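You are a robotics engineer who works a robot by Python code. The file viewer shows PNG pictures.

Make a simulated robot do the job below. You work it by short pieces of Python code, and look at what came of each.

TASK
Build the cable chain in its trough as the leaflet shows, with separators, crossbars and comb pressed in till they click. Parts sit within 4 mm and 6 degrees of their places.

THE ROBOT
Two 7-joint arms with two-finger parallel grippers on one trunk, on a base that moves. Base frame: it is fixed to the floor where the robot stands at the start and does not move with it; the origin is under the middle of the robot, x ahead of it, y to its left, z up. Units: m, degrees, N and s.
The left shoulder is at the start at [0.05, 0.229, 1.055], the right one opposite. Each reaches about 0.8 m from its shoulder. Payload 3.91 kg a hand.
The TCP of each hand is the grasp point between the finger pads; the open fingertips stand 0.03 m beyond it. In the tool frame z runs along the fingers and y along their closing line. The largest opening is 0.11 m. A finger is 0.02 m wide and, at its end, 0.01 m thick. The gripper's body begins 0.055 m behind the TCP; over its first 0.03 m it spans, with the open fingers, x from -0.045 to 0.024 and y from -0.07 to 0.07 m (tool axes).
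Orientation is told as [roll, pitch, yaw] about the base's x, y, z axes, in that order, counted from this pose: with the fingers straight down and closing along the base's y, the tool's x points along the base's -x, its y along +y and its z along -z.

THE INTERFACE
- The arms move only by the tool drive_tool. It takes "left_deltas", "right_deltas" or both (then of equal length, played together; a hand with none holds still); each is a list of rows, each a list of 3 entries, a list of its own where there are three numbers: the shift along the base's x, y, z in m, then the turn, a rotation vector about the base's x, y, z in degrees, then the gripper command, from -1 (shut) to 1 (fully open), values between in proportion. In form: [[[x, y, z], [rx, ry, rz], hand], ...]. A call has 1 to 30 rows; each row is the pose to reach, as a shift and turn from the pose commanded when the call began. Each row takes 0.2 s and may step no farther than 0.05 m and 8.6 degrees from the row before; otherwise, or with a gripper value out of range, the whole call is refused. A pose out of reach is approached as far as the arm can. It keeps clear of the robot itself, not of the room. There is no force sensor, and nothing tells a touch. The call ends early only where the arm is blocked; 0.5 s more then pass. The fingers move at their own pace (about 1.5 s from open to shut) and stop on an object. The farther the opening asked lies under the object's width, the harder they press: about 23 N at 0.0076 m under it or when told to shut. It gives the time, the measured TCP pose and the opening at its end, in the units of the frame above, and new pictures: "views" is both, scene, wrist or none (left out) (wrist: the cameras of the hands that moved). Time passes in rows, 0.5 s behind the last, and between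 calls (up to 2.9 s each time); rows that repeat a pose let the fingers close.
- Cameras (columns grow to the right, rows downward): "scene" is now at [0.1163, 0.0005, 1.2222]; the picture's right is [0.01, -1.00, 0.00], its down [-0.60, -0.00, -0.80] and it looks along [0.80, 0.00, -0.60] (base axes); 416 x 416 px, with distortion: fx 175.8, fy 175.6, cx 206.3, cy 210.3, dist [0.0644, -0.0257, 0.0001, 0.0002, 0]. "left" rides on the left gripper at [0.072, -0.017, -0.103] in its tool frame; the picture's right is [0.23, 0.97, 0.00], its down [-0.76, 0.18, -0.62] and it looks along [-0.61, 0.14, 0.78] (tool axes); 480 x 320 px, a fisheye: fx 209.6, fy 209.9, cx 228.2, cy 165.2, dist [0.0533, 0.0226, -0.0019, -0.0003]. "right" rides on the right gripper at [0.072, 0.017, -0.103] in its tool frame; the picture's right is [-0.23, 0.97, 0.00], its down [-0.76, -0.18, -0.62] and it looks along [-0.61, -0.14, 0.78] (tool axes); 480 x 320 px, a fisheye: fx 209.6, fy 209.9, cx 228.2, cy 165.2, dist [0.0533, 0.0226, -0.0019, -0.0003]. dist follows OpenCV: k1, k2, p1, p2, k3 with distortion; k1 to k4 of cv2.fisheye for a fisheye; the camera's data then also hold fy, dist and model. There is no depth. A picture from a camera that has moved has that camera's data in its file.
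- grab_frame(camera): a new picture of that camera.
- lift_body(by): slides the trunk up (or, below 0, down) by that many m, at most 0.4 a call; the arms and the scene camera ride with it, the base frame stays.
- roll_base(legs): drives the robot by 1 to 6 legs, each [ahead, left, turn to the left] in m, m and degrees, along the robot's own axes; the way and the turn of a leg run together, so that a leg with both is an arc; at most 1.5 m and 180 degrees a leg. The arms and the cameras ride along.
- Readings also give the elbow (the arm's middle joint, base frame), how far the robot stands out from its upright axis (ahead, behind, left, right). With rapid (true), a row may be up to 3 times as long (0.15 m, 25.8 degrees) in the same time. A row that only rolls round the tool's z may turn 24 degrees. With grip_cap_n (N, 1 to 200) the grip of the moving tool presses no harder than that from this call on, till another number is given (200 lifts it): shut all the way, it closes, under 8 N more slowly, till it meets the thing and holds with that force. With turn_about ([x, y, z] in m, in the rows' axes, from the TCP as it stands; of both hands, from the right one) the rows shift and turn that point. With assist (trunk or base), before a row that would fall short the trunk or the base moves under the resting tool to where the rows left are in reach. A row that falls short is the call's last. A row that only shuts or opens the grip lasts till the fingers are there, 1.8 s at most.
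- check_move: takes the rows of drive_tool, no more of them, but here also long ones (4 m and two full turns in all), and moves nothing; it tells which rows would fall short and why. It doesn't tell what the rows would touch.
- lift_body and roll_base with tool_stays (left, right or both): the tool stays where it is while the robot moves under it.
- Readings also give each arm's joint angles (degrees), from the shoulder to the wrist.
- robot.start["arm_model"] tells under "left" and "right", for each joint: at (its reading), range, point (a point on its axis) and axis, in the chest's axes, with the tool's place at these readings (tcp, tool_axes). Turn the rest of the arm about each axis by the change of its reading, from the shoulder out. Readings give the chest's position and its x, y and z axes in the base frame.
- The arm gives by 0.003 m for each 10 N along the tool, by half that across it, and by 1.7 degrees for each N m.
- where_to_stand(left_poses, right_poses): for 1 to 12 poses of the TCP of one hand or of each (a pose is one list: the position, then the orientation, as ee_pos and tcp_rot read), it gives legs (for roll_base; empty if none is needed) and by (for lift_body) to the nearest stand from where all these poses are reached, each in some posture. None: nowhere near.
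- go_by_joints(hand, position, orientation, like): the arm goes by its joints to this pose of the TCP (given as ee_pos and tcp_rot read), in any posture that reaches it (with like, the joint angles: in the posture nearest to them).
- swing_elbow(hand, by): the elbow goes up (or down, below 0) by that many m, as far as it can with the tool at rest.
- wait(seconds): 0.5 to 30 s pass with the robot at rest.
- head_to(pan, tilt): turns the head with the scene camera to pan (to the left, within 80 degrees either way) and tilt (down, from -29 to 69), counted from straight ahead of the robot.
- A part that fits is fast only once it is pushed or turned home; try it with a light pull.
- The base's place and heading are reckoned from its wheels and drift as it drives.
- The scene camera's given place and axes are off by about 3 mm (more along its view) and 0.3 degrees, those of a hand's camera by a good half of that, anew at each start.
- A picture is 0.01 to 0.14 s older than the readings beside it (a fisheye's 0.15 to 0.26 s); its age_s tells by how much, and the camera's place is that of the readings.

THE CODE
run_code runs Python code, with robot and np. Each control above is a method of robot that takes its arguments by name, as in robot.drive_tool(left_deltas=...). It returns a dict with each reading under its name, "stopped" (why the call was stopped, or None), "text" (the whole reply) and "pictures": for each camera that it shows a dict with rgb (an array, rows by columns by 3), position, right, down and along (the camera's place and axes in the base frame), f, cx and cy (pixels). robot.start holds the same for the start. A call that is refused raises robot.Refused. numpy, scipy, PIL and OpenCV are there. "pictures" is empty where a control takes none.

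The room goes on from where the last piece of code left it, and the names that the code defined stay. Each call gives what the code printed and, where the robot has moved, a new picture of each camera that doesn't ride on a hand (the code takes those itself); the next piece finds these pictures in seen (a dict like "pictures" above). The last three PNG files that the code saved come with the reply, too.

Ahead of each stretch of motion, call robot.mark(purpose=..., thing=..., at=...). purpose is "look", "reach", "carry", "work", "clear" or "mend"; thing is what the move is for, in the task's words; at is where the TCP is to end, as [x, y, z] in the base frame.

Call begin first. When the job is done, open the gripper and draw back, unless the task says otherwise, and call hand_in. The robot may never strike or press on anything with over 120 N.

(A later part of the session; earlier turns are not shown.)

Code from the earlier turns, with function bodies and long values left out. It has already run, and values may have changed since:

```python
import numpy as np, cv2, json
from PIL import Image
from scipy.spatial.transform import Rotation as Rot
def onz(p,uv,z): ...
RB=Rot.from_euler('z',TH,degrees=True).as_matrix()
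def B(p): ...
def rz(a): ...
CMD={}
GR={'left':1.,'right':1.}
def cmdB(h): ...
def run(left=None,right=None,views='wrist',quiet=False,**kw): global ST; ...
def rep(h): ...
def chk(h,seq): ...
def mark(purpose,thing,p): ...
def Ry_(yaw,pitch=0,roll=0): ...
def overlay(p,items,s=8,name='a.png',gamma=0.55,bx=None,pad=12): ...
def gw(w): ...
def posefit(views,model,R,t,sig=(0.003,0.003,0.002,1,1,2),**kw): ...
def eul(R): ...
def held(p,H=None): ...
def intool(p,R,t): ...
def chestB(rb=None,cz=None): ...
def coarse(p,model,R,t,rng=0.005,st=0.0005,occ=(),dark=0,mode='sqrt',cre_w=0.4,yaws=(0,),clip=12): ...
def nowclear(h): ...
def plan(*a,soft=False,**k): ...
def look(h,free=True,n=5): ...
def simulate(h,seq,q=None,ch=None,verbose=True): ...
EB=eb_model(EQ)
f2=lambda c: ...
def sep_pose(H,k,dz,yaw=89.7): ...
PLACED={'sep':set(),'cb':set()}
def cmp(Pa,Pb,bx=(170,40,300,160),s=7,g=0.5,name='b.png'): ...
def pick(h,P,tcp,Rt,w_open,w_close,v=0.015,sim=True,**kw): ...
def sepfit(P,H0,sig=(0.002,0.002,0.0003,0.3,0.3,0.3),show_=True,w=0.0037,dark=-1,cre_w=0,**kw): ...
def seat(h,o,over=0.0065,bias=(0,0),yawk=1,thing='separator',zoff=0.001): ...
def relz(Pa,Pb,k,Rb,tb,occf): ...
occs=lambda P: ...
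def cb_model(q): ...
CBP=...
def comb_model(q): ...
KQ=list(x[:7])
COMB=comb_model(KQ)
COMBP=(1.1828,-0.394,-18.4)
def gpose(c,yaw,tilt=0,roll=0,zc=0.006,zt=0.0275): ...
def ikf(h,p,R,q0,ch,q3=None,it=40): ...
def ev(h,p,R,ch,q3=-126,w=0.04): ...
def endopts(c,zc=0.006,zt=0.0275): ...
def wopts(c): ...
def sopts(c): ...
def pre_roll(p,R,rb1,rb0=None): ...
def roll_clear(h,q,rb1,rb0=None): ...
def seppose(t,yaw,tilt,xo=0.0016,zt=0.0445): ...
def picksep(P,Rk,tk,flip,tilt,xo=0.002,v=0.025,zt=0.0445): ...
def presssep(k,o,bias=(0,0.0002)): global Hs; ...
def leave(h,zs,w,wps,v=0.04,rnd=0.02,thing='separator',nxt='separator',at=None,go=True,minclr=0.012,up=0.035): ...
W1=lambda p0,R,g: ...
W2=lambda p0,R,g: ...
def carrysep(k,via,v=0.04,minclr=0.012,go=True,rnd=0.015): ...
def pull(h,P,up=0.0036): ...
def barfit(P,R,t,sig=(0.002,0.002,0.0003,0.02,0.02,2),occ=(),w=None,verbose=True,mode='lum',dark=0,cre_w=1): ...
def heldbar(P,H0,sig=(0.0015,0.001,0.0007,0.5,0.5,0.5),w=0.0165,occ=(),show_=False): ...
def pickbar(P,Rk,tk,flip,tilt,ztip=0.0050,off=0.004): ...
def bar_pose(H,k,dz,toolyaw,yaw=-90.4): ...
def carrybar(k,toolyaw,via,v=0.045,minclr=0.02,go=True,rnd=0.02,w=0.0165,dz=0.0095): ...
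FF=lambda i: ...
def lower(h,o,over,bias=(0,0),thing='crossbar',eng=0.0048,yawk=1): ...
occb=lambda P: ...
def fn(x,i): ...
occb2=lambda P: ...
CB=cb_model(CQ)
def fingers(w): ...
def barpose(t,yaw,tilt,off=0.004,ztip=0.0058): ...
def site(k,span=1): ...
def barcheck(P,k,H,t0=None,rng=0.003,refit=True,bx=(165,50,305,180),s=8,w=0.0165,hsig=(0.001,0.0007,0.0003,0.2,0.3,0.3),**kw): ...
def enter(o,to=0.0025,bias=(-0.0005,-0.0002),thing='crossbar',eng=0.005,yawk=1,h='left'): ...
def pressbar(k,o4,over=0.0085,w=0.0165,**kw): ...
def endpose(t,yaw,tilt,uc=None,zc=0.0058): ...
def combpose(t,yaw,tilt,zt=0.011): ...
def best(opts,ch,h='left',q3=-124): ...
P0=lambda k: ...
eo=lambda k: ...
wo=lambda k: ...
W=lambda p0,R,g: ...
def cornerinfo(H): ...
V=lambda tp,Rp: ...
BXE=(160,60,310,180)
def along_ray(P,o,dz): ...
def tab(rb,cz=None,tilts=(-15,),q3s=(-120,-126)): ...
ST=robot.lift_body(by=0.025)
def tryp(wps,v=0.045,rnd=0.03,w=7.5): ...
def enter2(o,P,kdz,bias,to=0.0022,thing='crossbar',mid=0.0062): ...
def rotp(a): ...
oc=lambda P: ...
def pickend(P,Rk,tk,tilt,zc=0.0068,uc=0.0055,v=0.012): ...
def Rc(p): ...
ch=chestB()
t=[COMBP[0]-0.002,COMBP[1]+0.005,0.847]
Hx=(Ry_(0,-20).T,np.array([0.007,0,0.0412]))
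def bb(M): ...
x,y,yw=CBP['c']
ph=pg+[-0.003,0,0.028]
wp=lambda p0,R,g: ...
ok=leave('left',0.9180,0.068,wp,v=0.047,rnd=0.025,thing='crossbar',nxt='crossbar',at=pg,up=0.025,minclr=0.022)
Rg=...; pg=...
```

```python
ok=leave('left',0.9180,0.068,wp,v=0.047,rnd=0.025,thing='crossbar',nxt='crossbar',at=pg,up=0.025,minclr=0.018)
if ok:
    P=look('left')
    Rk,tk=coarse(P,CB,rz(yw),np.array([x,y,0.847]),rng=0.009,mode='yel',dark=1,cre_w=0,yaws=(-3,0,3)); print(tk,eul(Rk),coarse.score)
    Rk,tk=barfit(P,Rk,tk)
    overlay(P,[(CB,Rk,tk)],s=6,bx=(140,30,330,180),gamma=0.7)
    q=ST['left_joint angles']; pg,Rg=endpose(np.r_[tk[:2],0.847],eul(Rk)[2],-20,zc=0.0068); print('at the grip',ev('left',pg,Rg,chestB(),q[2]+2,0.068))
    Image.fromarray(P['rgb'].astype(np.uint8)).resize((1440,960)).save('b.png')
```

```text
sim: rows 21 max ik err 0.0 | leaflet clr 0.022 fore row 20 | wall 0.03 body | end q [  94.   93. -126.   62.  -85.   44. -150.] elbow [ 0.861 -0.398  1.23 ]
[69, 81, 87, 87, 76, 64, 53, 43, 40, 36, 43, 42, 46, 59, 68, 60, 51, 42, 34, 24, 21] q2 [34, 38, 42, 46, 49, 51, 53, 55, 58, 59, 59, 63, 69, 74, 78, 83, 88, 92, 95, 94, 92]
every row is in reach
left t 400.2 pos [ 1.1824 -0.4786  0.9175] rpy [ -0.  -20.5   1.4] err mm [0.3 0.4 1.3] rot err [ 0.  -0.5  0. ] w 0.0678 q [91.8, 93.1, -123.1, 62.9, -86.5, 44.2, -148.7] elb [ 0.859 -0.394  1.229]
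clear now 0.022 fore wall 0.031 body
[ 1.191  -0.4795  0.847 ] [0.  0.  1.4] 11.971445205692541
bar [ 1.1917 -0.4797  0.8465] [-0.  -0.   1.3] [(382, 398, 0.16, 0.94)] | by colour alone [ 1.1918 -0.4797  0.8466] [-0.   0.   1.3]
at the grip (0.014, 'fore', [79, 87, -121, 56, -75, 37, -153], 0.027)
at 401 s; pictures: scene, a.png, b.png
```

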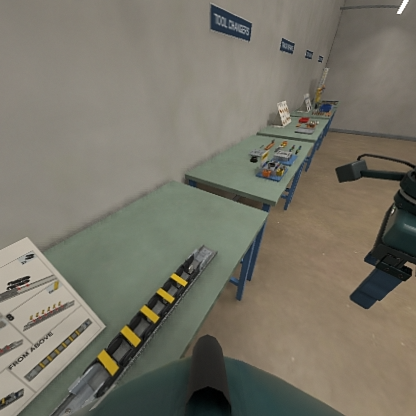

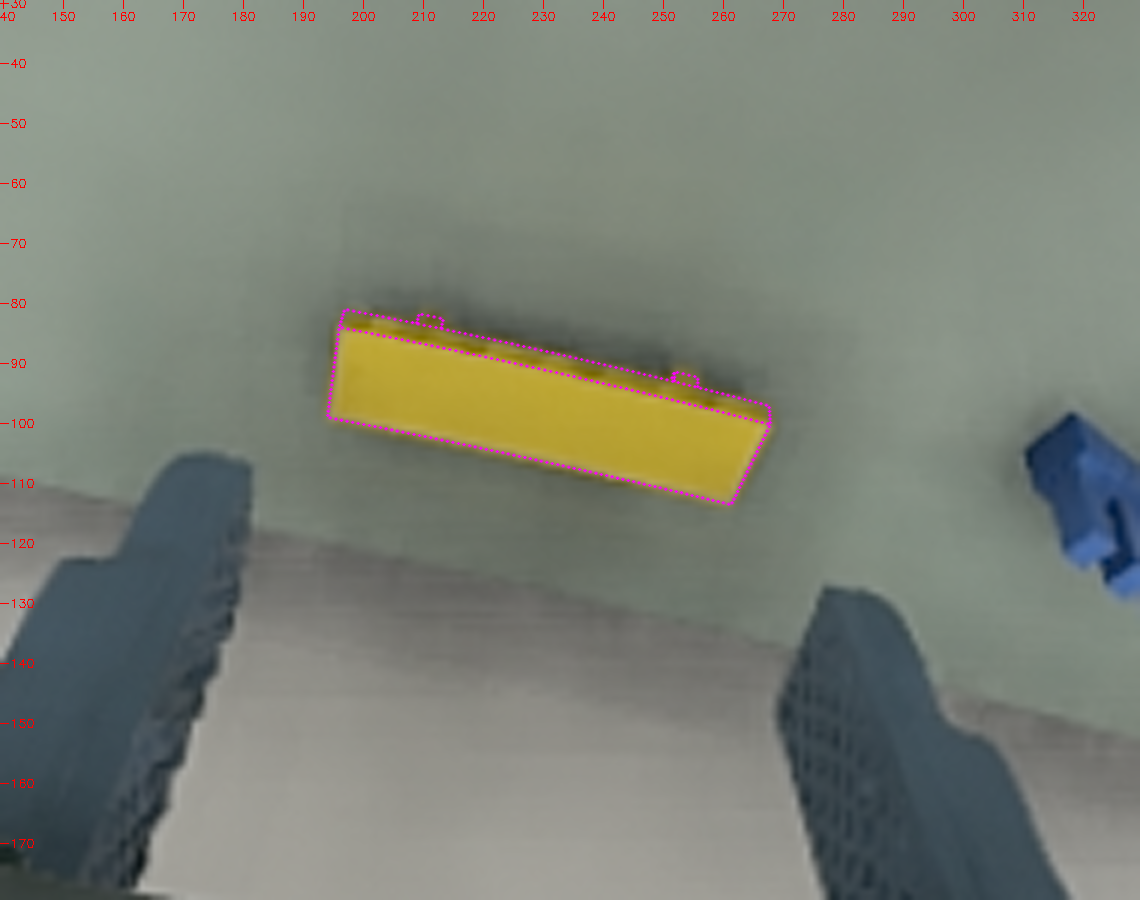

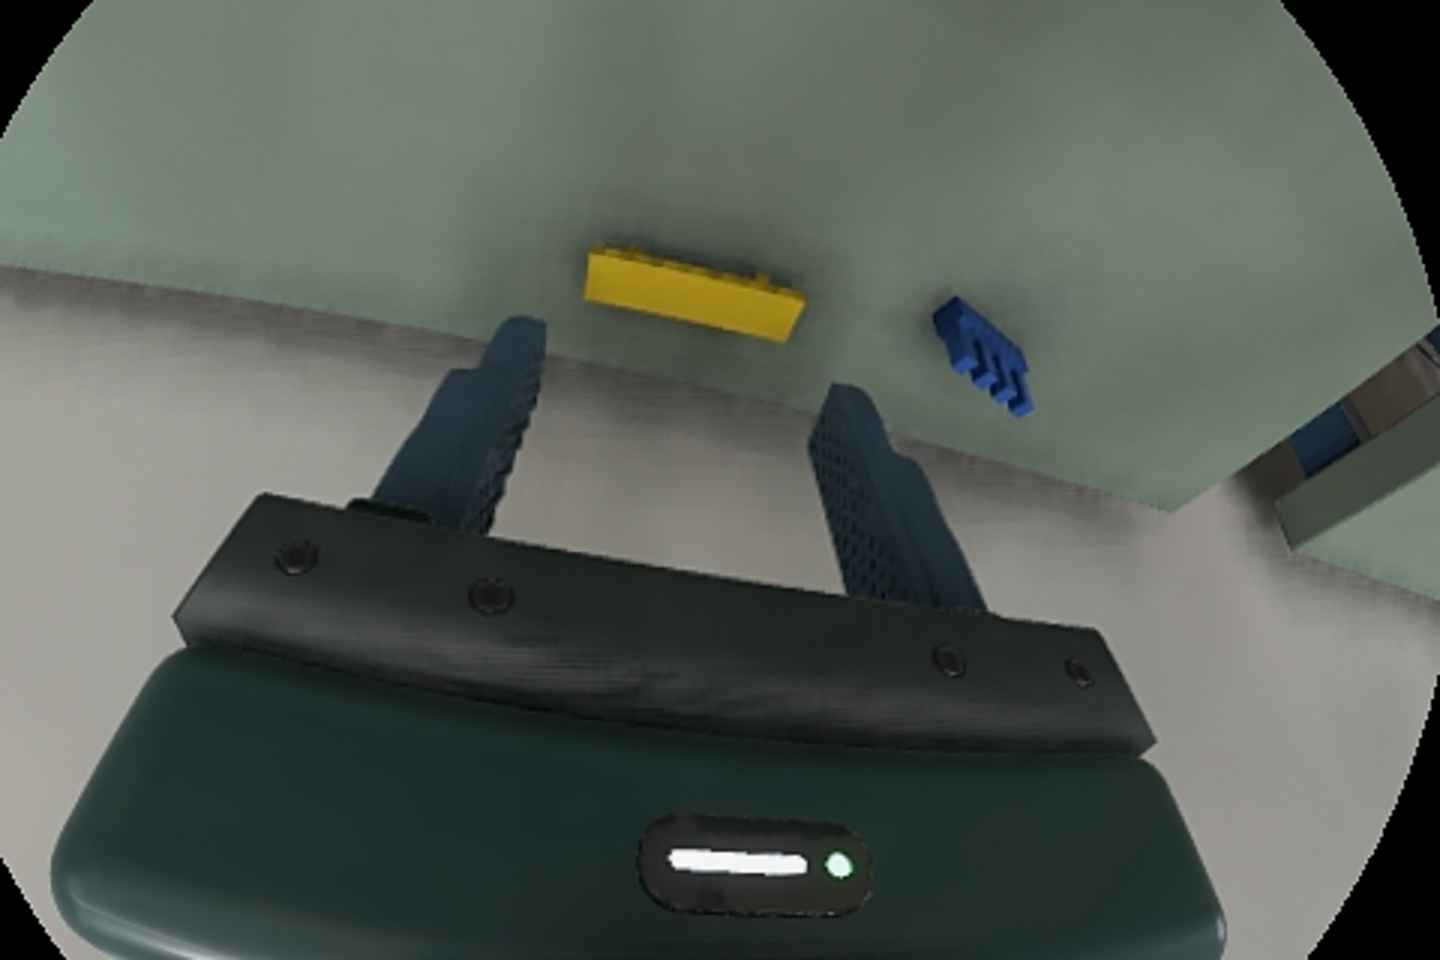

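```python
Pc_=P
R_k,t_k=coarse(P,COMB,rz(COMBP[2]),np.array([COMBP[0],COMBP[1],0.847]),rng=0.009,dark=1,yaws=(-3,0,3)); R_k,t_k=posefit(P,COMB,R_k,t_k,sig=(0.002,0.002,0.0005,0.02,0.02,2),rads=(2,1.2),dark=1,step=0.0006)
print('comb',t_k,eul(R_k)); overlay(P,[(COMB,R_k,t_k)],s=14,bx=(300,90,360,145),gamma=0.6,name='b.png')
print('edge',[onz(P,uv,0.847).round(3) for uv in((100,101.5),(230,127),(340,157))])
P2,Hb=pickend(P,Rk,tk,-20,uc=0.005)
```

```text
fit (used, of, median px, good share) [(582, 637, 0.13, 0.85)]
comb [ 1.181  -0.3925  0.8471] [ -0.      -0.0009 -18.808 ]
edge [array([[ 1.234, -0.607,  0.847]]), array([[ 1.235, -0.47 ,  0.847]]), array([[ 1.239, -0.33 ,  0.847]])]
sim: rows 4 max ik err 0.0 | leaflet clr 0.014 fore row 3 | wall 0.027 body | end q [  84.   88. -126.   57.  -75.   37. -153.] elbow [ 0.874 -0.42   1.227]
left t 402.5 pos [ 1.1846 -0.4785  0.8874] rpy [ -0.  -20.5   1.4] err mm [-0.5  1.1  0. ] rot err [ 0.  -0.5  0.1] w 0.057 q [86.4, 88.2, -127.6, 58.2, -77.1, 37.2, -151.3] elb [ 0.875 -0.415  1.228]
clear now 0.014 fore wall 0.029 body
planned [ 7.6 -0.2 41.1] tcp z 0.8882 is 0.8871
bar [ 1.1919 -0.4795  0.8469] [ 0.  -1.4  1.5] [(365, 375, 0.23, 0.9)] | by colour alone [ 1.192  -0.4795  0.8467] [ 0.  -0.4  1.4]
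in tool mm [ 7.19 -0.02 40.17] rot [-0.01 -0.95 -0.11]
finger corner in the bar frame: u -5.0 z 5.9 mm; tip edge reaches shoulder height at u 6.9
at 403 s; pictures: scene, b.png, a.png
```

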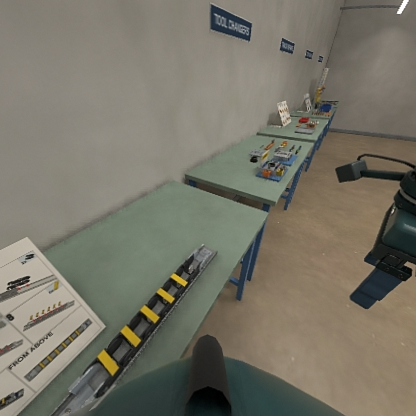

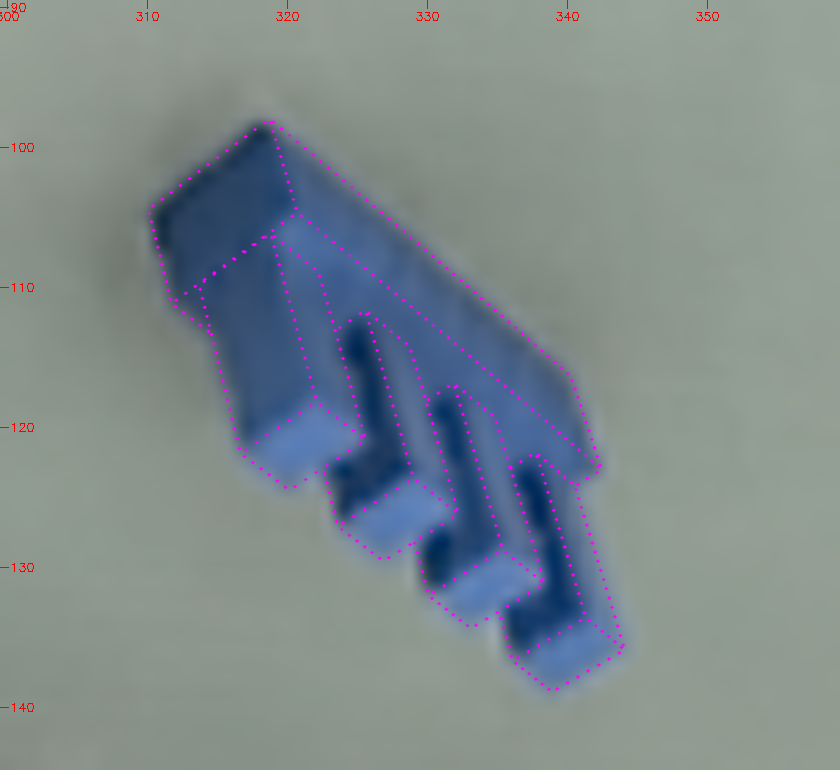

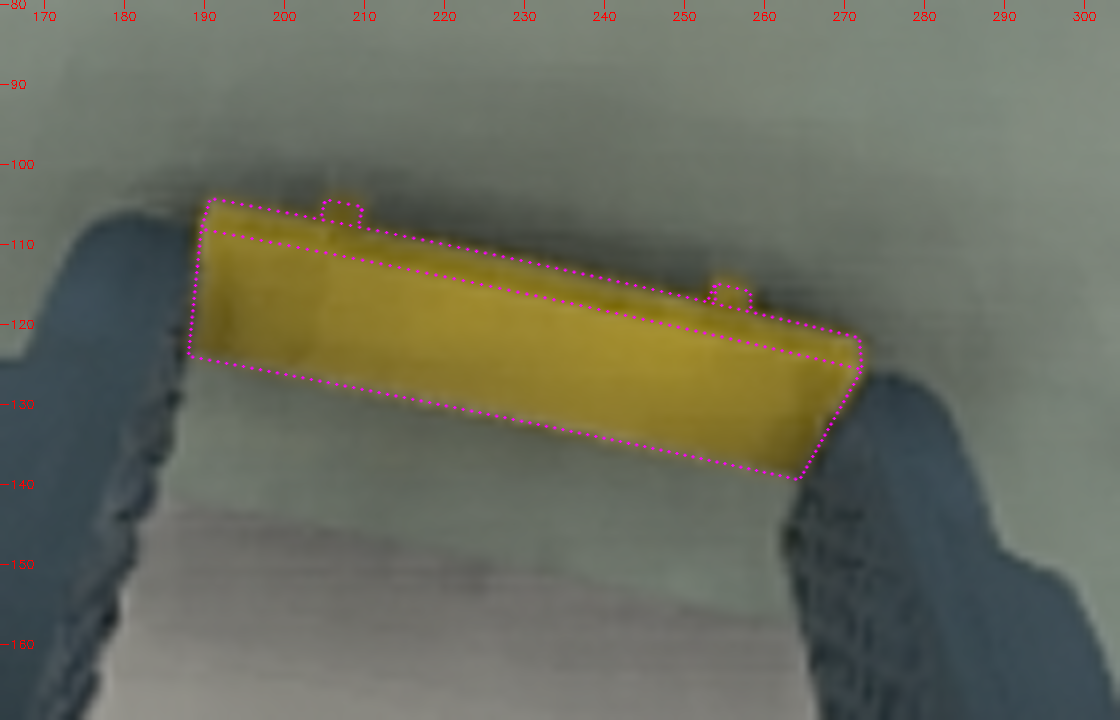

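```python
COMBP=(1.181,-0.3925,-18.8)
p,R=cmdB('left'); p1=p+[0,0,0.0012]
mark('mend','crossbar',p1)
run(left=[(p,R,gw(0.063)),(p1,R,gw(0.063)),(p1,R,gw(0.04))],views='none')
P2=look('left',free=False)
H=heldbar(P2,(Hb[0],Hb[1]+[0.0002,0,0.001]),w=0.0592,sig=(0.0015,0.0015,0.001,0.3,0.3,0.5)); Hb=(Hb[0],H[1]); cornerinfo(Hb)
overlay(P2,[(CB,*held(P2,Hb))],s=8,bx=(165,80,305,170),gamma=0.7)
```

```text
left t 404.2 pos [ 1.1846 -0.4798  0.8891] rpy [ -0.  -20.5   1.4] err mm [-0.5 -0.1  0.5] rot err [ 0.  -0.5  0.1] w 0.057 q [86.6, 88.3, -127.4, 58.3, -77.4, 37.4, -151.2] elb [ 0.874 -0.414  1.228]
bar [ 1.1918 -0.4804  0.8477] [-0.  -0.7  1.5] [(366, 382, 0.2, 0.91)] | by colour alone [ 1.1921 -0.4803  0.8473] [-0.  -0.4  1.5]
in tool mm [ 7.98 -0.1  40.95] rot [-0.04 -0.24 -0.14]
finger corner in the bar frame: u -4.6 z 6.8 mm; tip edge reaches shoulder height at u 4.1
at 405 s; pictures: scene, a.png
```

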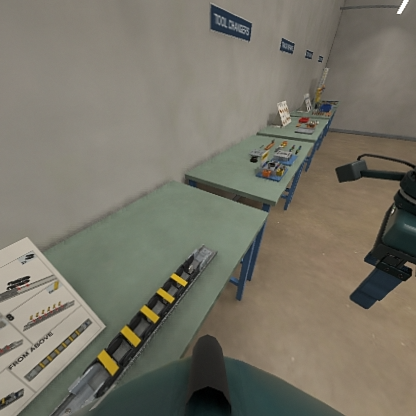

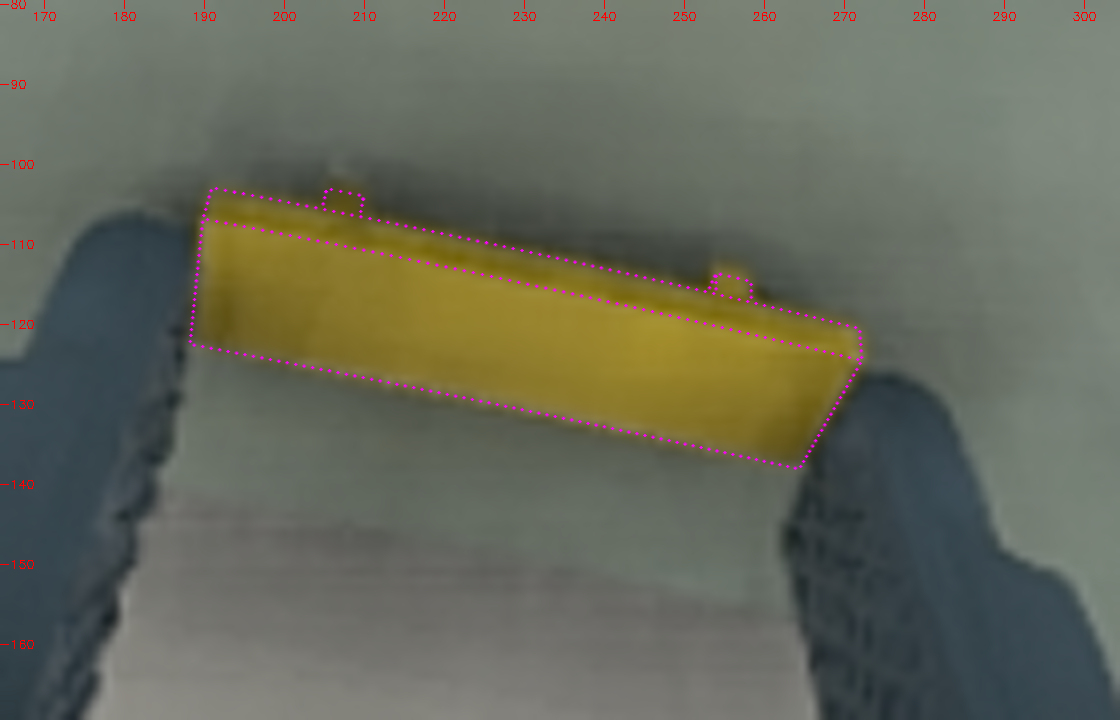

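```python
p,R=cmdB('left'); zpick=0.847-(P2['R']@Hb[1])[2]; print(zpick)
res=carrybar(6,90,lambda tp,Rp:[(p+[-0.004,-0.008,0.055],R),([1.155,-0.66,1.0],Ry_(10,-20)),([1.08,-0.84,1.0],Ry_(30,-20)),([0.90,-0.97,0.99],Ry_(62,-20)),([0.745,-1.025,0.972],Ry_(86,-20))],minclr=0.013,w=0.0592,dz=0.008,rnd=0.025,v=0.047)
if isinstance(res[0],dict):
    P3,o=res; print('kinematic dz',(P3['tcp'][2]-zpick-0.0293)*1000); nowclear('left')
```

```text
0.8881543341454139
[ 0.6946 -1.032   0.9258] [  0.0005 -19.9997  89.5998]
sim: rows 21 max ik err 0.0 | leaflet clr 0.019 fore row 0 | wall 0.028 body | end q [  81.    5. -103.   57.  -84.   93.   19.] elbow [ 0.773 -0.819  1.187]
[19, 31, 38, 46, 54, 62, 63, 61, 60, 55, 51, 55, 64, 66, 70, 73, 79, 90, 103, 113, 113] held 0.134
[[0.77, -1.016, 0.975], [0.728, -1.027, 0.964], [0.695, -1.032, 0.941], [0.695, -1.032, 0.926]]
every row is in reach
left t 409.3 pos [ 0.6948 -1.032   0.9258] rpy [  0.2 -20.1  89.7] err mm [0.3 0.  0. ] rot err [0.1 0.2 0.2] w 0.057 q [78.7, 4.3, -98.5, 55.2, -87.6, 95.1, 18.2] elb [ 0.771 -0.816  1.178]
bar [ 0.6944 -1.0262  0.8851] [ 0.1 -0.3 89.5] [(358, 379, 0.16, 0.89)] | by colour alone [ 0.6945 -1.026   0.885 ] [ 0.1 -0.1 89.6]
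in tool mm [ 8.24  0.09 40.8 ] rot [ 0.04 -0.16 -0.01]
site [ 0.6956 -1.0232  0.8508] [  0.03   0.05 -90.02] [(1728, 2039, 0.32, 0.71)]
fit (used, of, median px, good share) [(1368, 1536, 0.28, 0.74)]
link [ 0.6956 -1.0234  0.8512] [  0.5    0.09 -89.96] 
bar [ 0.6944 -1.0262  0.8851] [ 0.1 -0.3 89.5] tcp [ 0.6945 -1.0325  0.9262] bar-seat mm [-0.93 -2.76  8.84]
kinematic dz 8.756570863229445
clear now 0.112 elbow wall 0.396 elbow
at 410 s; pictures: scene, a.png
```

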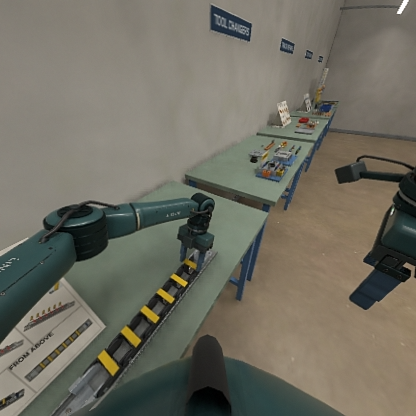

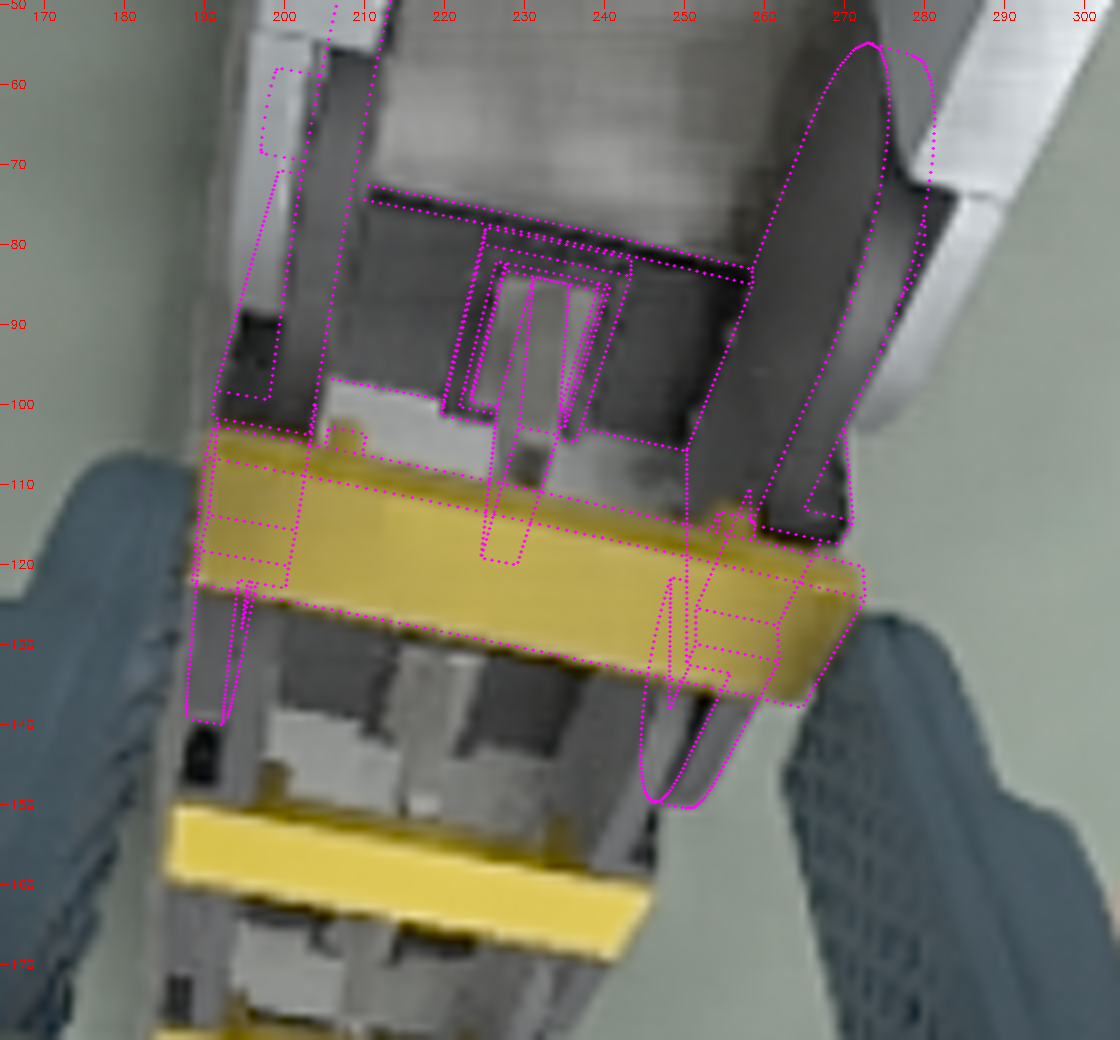

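```python
P4=enter(o,to=0.0018,bias=(-0.0002,0.0009),eng=0.0055)
o4=barcheck(P4,6,Hb,t0=o[3],rng=0.001,w=0.0592,bx=BXE)
```

```text
left t 411.0 pos [ 0.695  -1.0273  0.9192] rpy [  0.  -20.3  90.4] err mm [-0.3  1.2  0.3] rot err [0.3 0.  0.3] w 0.057 q [78.0, 5.0, -98.8, 56.1, -87.9, 94.4, 19.1] elb [ 0.775 -0.813  1.176]
force about 1 N
bar [ 0.6953 -1.0222  0.8779] [-0.1 -0.3 90.4] [(349, 381, 0.17, 0.86)] | by colour alone [ 0.6954 -1.022   0.8779] [-0.1 -0.2 90.5]
in tool mm [ 8.11  0.01 41.06] rot [ 0.09 -0.13 -0.02]
site [ 0.695  -1.0237  0.8512] [  0.03   0.05 -90.06] [(1812, 2043, 0.34, 0.7)]
fit (used, of, median px, good share) [(1420, 1536, 0.26, 0.78)]
link [ 0.6956 -1.0236  0.8512] [  0.57  -0.06 -89.7 ] 
bar [ 0.6953 -1.0222  0.8779] [-0.1 -0.3 90.4] tcp [ 0.6954 -1.0287  0.9192] bar-seat mm [0.05 1.35 1.61]
at 411 s; pictures: scene, a.png
```

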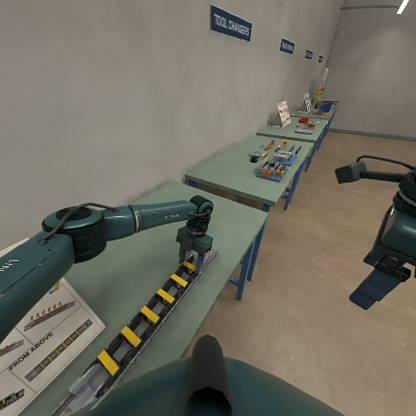

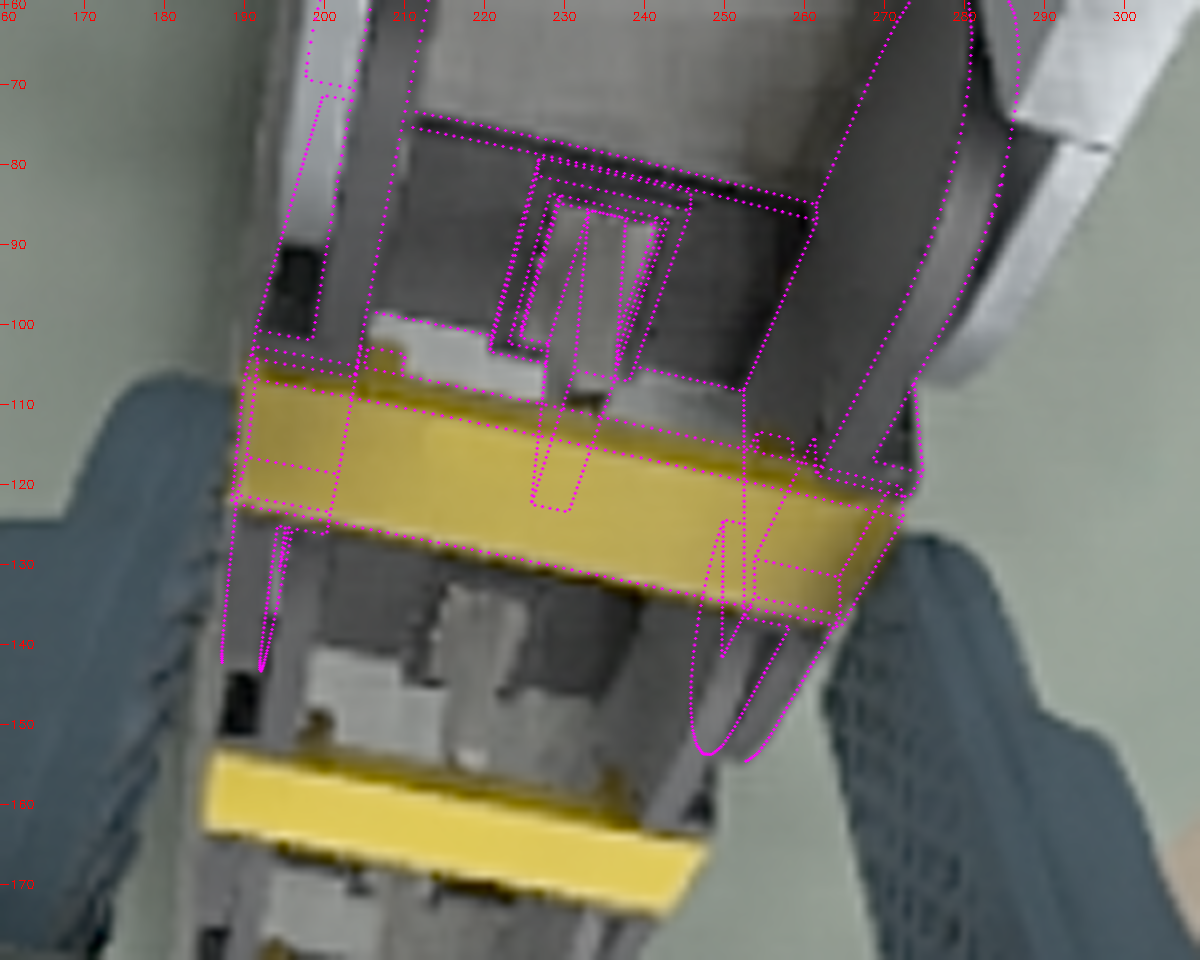

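```python
P5,o5,P7=pressbar(6,o4,over=0.0092,w=0.0592,bx=BXE)
if P7 is not None: rep('left')
```

```text
left t 412.9 pos [ 0.6954 -1.0285  0.9171] rpy [ -0.1 -20.5  90.5] err mm [ 0.1 -0.   8.5] rot err [ 0.5 -0.1  0.4] w 0.057 q [77.7, 4.2, -98.9, 54.5, -88.0, 94.5, 18.4] elb [ 0.769 -0.817  1.173]
force 29
bar [ 0.6954 -1.0228  0.8771] [ 0.  -0.6 90.4] [(353, 376, 0.18, 0.86)] | by colour alone [ 0.6956 -1.0222  0.8767] [-0.  -0.4 90.4]
in tool mm [ 7.98  0.14 39.93] rot [-0.04 -0.14  0.03]
site [ 0.6956 -1.0238  0.8514] [  0.02   0.06 -90.12] [(1799, 2056, 0.33, 0.7)]
fit (used, of, median px, good share) [(1467, 1567, 0.27, 0.78)]
link [ 0.6961 -1.0237  0.8514] [  0.44   0.02 -89.89] 
bar [ 0.6954 -1.0228  0.8771] [ 0.  -0.6 90.4] tcp [ 0.6956 -1.0292  0.9173] bar-seat mm [-0.44  0.89  0.73]
left t 413.9 pos [ 0.6962 -1.027   0.9199] rpy [ -0.1 -20.3  90.5] err mm [ 0.9  1.5 -1.4] rot err [ 0.3 -0.1  0.4] w 0.057 q [78.1, 5.0, -98.7, 56.1, -87.8, 94.6, 19.2] elb [ 0.776 -0.814  1.176]
tool rose 3.3 | moved against the tool (mm): [(6, array([ 0.1, -0.4,  0.5])), (5, array([ 0.2,  2.6, -2.3])), (7, array([ 0.2,  0.5, -1.2]))]
left t 414.4 pos [ 0.6963 -1.0269  0.9202] rpy [ -0.1 -20.3  90.5] err mm [ 1.   1.6 -1.1] rot err [ 0.3 -0.1  0.4] w 0.057 q [78.2, 5.0, -98.7, 56.1, -87.8, 94.6, 19.2] elb [ 0.776 -0.814  1.176]
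at 414 s; pictures: scene, a.png, b.png
```

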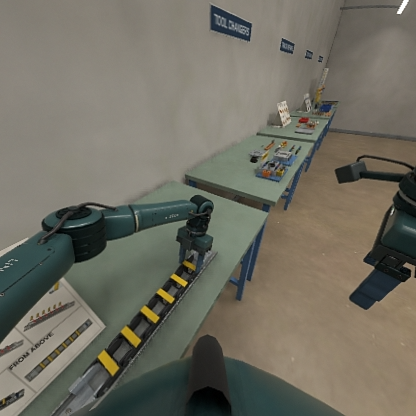

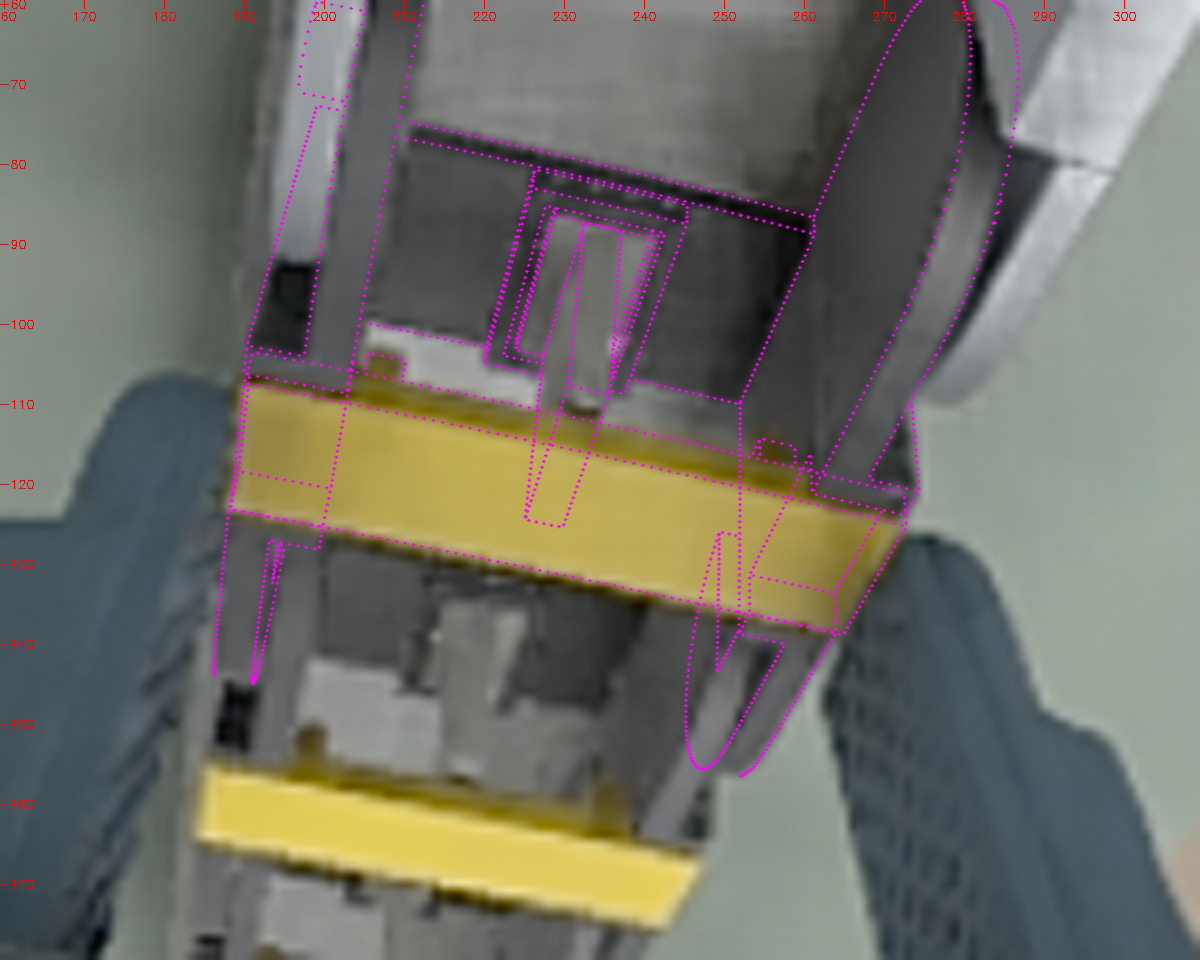

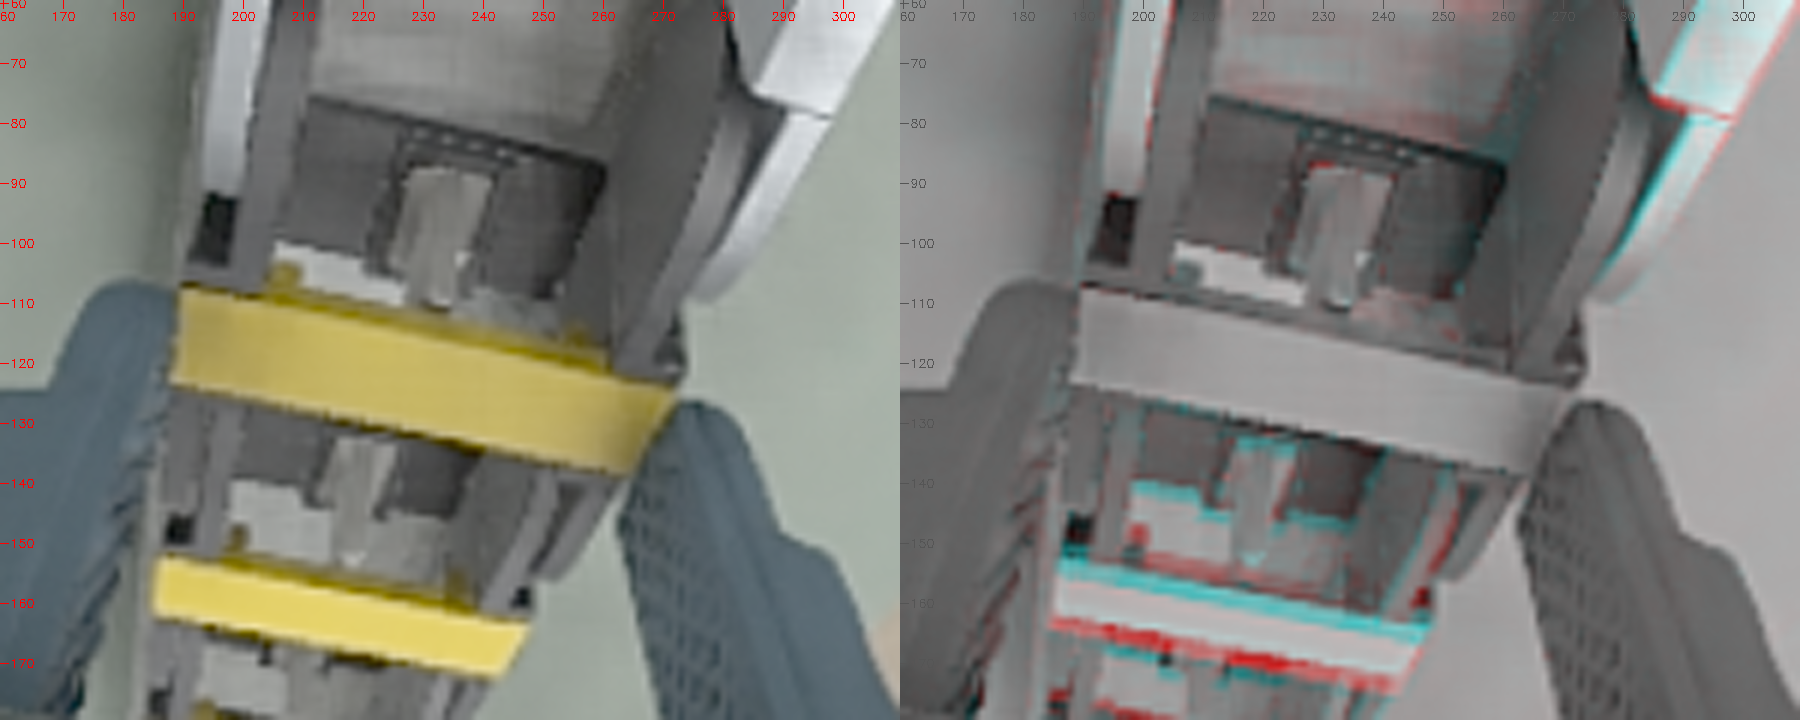

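```python
PLACED['cb'].add(6)
TL=-15; tcomb=np.array([COMBP[0],COMBP[1],0.847]); pg,Rg=combpose(tcomb,COMBP[2],TL,zt=0.013); ph=pg+[-0.003,0,0.03]; print(pg)
def simseq(wps,start=None,v=0.045,rnd=0.025,w=8.0,q=None,ch=None):
    Cs=CMD['left']
    if start is not None: CMD['left']=(B(start[0]),RB@start[1])
    seq=plan('left',wps,v=v,rnd=rnd,w=w); CMD['left']=Cs
    o_=simulate('left',seq,q=q,ch=ch); print('leaf',[int(a[3][0]*1000) for a in o_]); print('wall',[int(a[3][2]*1000) for a in o_]); print('q7',[int(a[0][6]) for a in o_]); print('q3',[int(a[0][2]) for a in o_][::3],'q5',[int(a[0][4]) for a in o_][::3],'q4',[int(a[0][3]) for a in o_][::3]); return seq,o_
p,R=cmdB('left'); p0=np.r_[p[:2],0.9184]; gc=gw(0.046); g0=gw(0.068)
wpc=lambda p0,R,g:[([0.75,-1.01,0.985],Ry_(118,-17),g),([0.92,-0.95,1.0],Ry_(175,-12),gc),([1.07,-0.84,1.01],Ry_(228,-12),gc),([1.115,-0.66,1.01],Ry_(268,TL),gc),([1.135,-0.49,0.995],Ry_(303,TL),gc),(ph+[-0.008,-0.005,0.03],Ry_(335,TL),gc),(ph,Rg,gc)]
seq,o_=simseq([(p0+[0,0,0.025],R,g0)]+wpc(p0,R,g0),start=(p0,R))
```

```text
[ 1.173  -0.3896  0.8919]
sim: rows 34 max ik err 0.0 | leaflet clr 0.028 fore row 33 | wall 0.025 body | end q [  74.   95. -115.   48.  -53.   48.  159.] elbow [ 0.853 -0.386  1.237]
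leaf [104, 93, 80, 70, 62, 54, 48, 44, 41, 39, 38, 37, 36, 36, 37, 37, 38, 38, 39, 41, 44, 49, 54, 61, 63, 62, 61, 59, 56, 52, 47, 42, 32, 28]
wall [386, 371, 355, 341, 328, 315, 304, 285, 256, 230, 205, 183, 163, 145, 129, 114, 101, 90, 83, 81, 77, 71, 65, 60, 56, 51, 48, 44, 41, 37, 34, 31, 27, 25]
q7 [20, 25, 31, 38, 43, 48, 53, 58, 62, 66, 70, 75, 79, 83, 87, 91, 95, 98, 103, 108, 113, 118, 122, 126, 130, 134, 137, 140, 143, 148, 151, 155, 158, 158]
q3 [-98, -94, -92, -91, -90, -89, -89, -89, -91, -94, -102, -115] q5 [-87, -83, -81, -80, -80, -79, -78, -76, -75, -72, -67, -52] q4 [58, 66, 69, 69, 67, 64, 58, 68, 72, 70, 61, 47]
at 414 s; pictures: none, as the robot has not moved
```

```python
wpc=lambda p0,R,g:[([0.745,-1.012,0.995],Ry_(118,-17),g),([0.91,-0.94,1.03],Ry_(175,-12),gc),([1.06,-0.83,1.035],Ry_(228,-12),gc),([1.112,-0.66,1.02],Ry_(268,TL),gc),([1.135,-0.49,0.995],Ry_(303,TL),gc),(ph+[-0.008,-0.005,0.03],Ry_(335,TL),gc),(ph,Rg,gc)]
seq,o_=simseq([(p0+[0,0,0.025],R,g0)]+wpc(p0,R,g0),start=(p0,R))
r=chk('left',seq)
if 'every row is in reach' in r['text'] and min(a[3][0] for a in o_)>0.022:
    mark('clear','crossbar',p0+[0,0,0.025]); run(left=[(p0,R,GR['left']),(p0,R,g0)],views='none',quiet=True)
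    mark('reach','comb',pg); run(left=seq,views='none'); nowclear('left')
    P=look('left')
    Rk,tk=coarse(P,COMB,rz(COMBP[2]),tcomb,rng=0.005,dark=1,yaws=(-2,0,2)); Rk,tk=posefit(P,COMB,Rk,tk,sig=(0.002,0.002,0.0007,0.02,0.02,2),rads=(2,1.2),dark=1,step=0.0006)
    print('comb',tk,eul(Rk)); overlay(P,[(COMB,Rk,tk)],s=8,bx=(170,50,300,170),gamma=0.6)
    q=ST['left_joint angles']; pg,Rg=combpose(np.r_[tk[:2],0.847],eul(Rk)[2],TL,zt=0.013); print('at the grip',ev('left',pg,Rg,chestB(),q[2],0.046))
```

```text
sim: rows 34 max ik err 0.0 | leaflet clr 0.028 fore row 33 | wall 0.025 body | end q [  77.   95. -117.   48.  -53.   48.  159.] elbow [ 0.853 -0.386  1.236]
leaf [104, 94, 82, 73, 65, 58, 52, 49, 47, 46, 47, 47, 47, 47, 47, 47, 48, 48, 48, 49, 51, 54, 58, 63, 66, 64, 62, 59, 55, 51, 46, 41, 32, 27]
wall [386, 371, 356, 342, 328, 314, 302, 292, 264, 238, 215, 193, 173, 155, 139, 124, 111, 100, 92, 90, 84, 77, 69, 63, 58, 53, 49, 45, 41, 37, 34, 31, 27, 25]
q7 [20, 25, 32, 38, 44, 50, 55, 60, 65, 69, 74, 78, 82, 86, 90, 94, 98, 102, 106, 111, 115, 120, 123, 127, 131, 134, 137, 140, 144, 148, 152, 155, 158, 158]
q3 [-98, -93, -91, -90, -89, -89, -89, -90, -91, -95, -103, -117] q5 [-87, -82, -80, -79, -79, -78, -78, -77, -75, -73, -68, -53] q4 [58, 66, 71, 73, 72, 70, 64, 71, 73, 70, 61, 47]
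every row is in reach
left t 422.9 pos [ 1.1709 -0.3881  0.9225] rpy [ -0.1 -15.7 -18.4] err mm [0.9 1.4 0.6] rot err [-0.3 -0.6  0.4] w 0.0467 q [74.1, 95.5, -115.1, 48.4, -52.9, 47.0, 159.4] elb [ 0.853 -0.383  1.236]
clear now 0.027 fore wall 0.025 body
fit (used, of, median px, good share) [(577, 660, 0.24, 0.78)]
comb [ 1.1803 -0.3939  0.8477] [  0.       0.     -18.9567]
at the grip (0.015, 'fore', [62, 89, -115, 42, -37, 43, 151], 0.023)
at 423 s; pictures: scene, a.png
```

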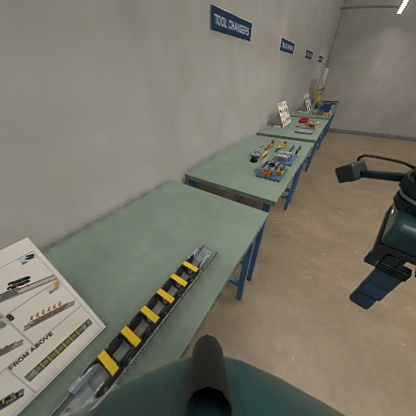

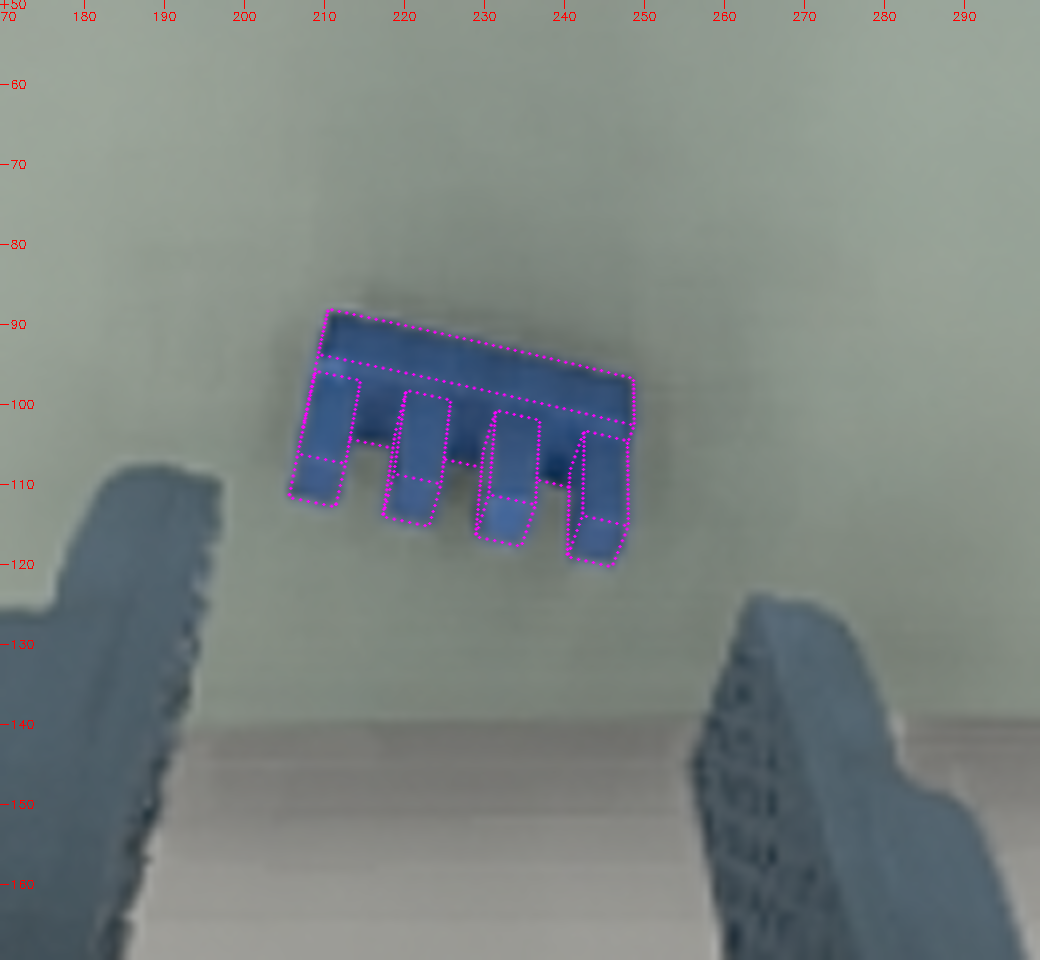

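```python
pg,Rg=combpose(np.r_[tk[:2],tk[2]-0.0003],eul(Rk)[2],TL,zt=0.012); mark('reach','comb',pg)
pick('left',P,pg,Rg,0.046,0.015,v=0.012); nowclear('left')
P2=look('left',free=False); H0=(Rg.T@Rk,(tk-pg)@Rg); print('planned',(H0[1]*1000).round(1),'tcp z',pg[2].round(4),'is',P2['tcp'][2].round(4))
def heldcomb(P,H0,sig=(0.0015,0.0015,0.001,0.7,0.7,0.7),occ=()):
    oc=[(fingers(0.034),P['R'],P['tcp'])]+list(occ)
    R,t=posefit(P,COMB,*held(P,H0),sig=sig,rads=(2.5,1.5,1),dark=0,step=0.0005,occ=lambda i:oc,mode='lum',thr=2); H=intool(P,R,t)
    print('comb',t,eul(R).round(1),'in tool mm',(H[1]*1000).round(2),'rot',Rot.from_matrix(H[0]@H0[0].T).as_rotvec(degrees=True).round(2)); return H
Hk=heldcomb(P2,H0); overlay(P2,[(COMB,*held(P2,Hk))],s=11,bx=(185,85,280,165),gamma=0.6)
```

```text
sim: rows 5 max ik err 0.0 | leaflet clr 0.015 fore row 4 | wall 0.023 body | end q [  70.   90. -123.   43.  -37.   44.  152.] elbow [ 0.867 -0.408  1.225]
left t 425.3 pos [ 1.1727 -0.3912  0.8917] rpy [ -0.3 -15.3 -18.9] err mm [0.9 0.3 0.2] rot err [-0.4 -0.2 -0. ] w 0.0328 q [69.8, 89.9, -122.3, 43.0, -37.6, 43.5, 151.8] elb [ 0.867 -0.406  1.223]
clear now 0.015 fore wall 0.023 body
planned [ 3.  -0.2 44.3] tcp z 0.8913 is 0.8918
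fit (used, of, median px, good share) [(644, 750, 0.3, 0.68)]
comb [ 1.1801 -0.3948  0.8485] [  0.2  -0.  -18.9] in tool mm [ 3.37 -0.17 43.94] rot [-0.45  0.2  -0.  ]
at 426 s; pictures: scene, a.png
```

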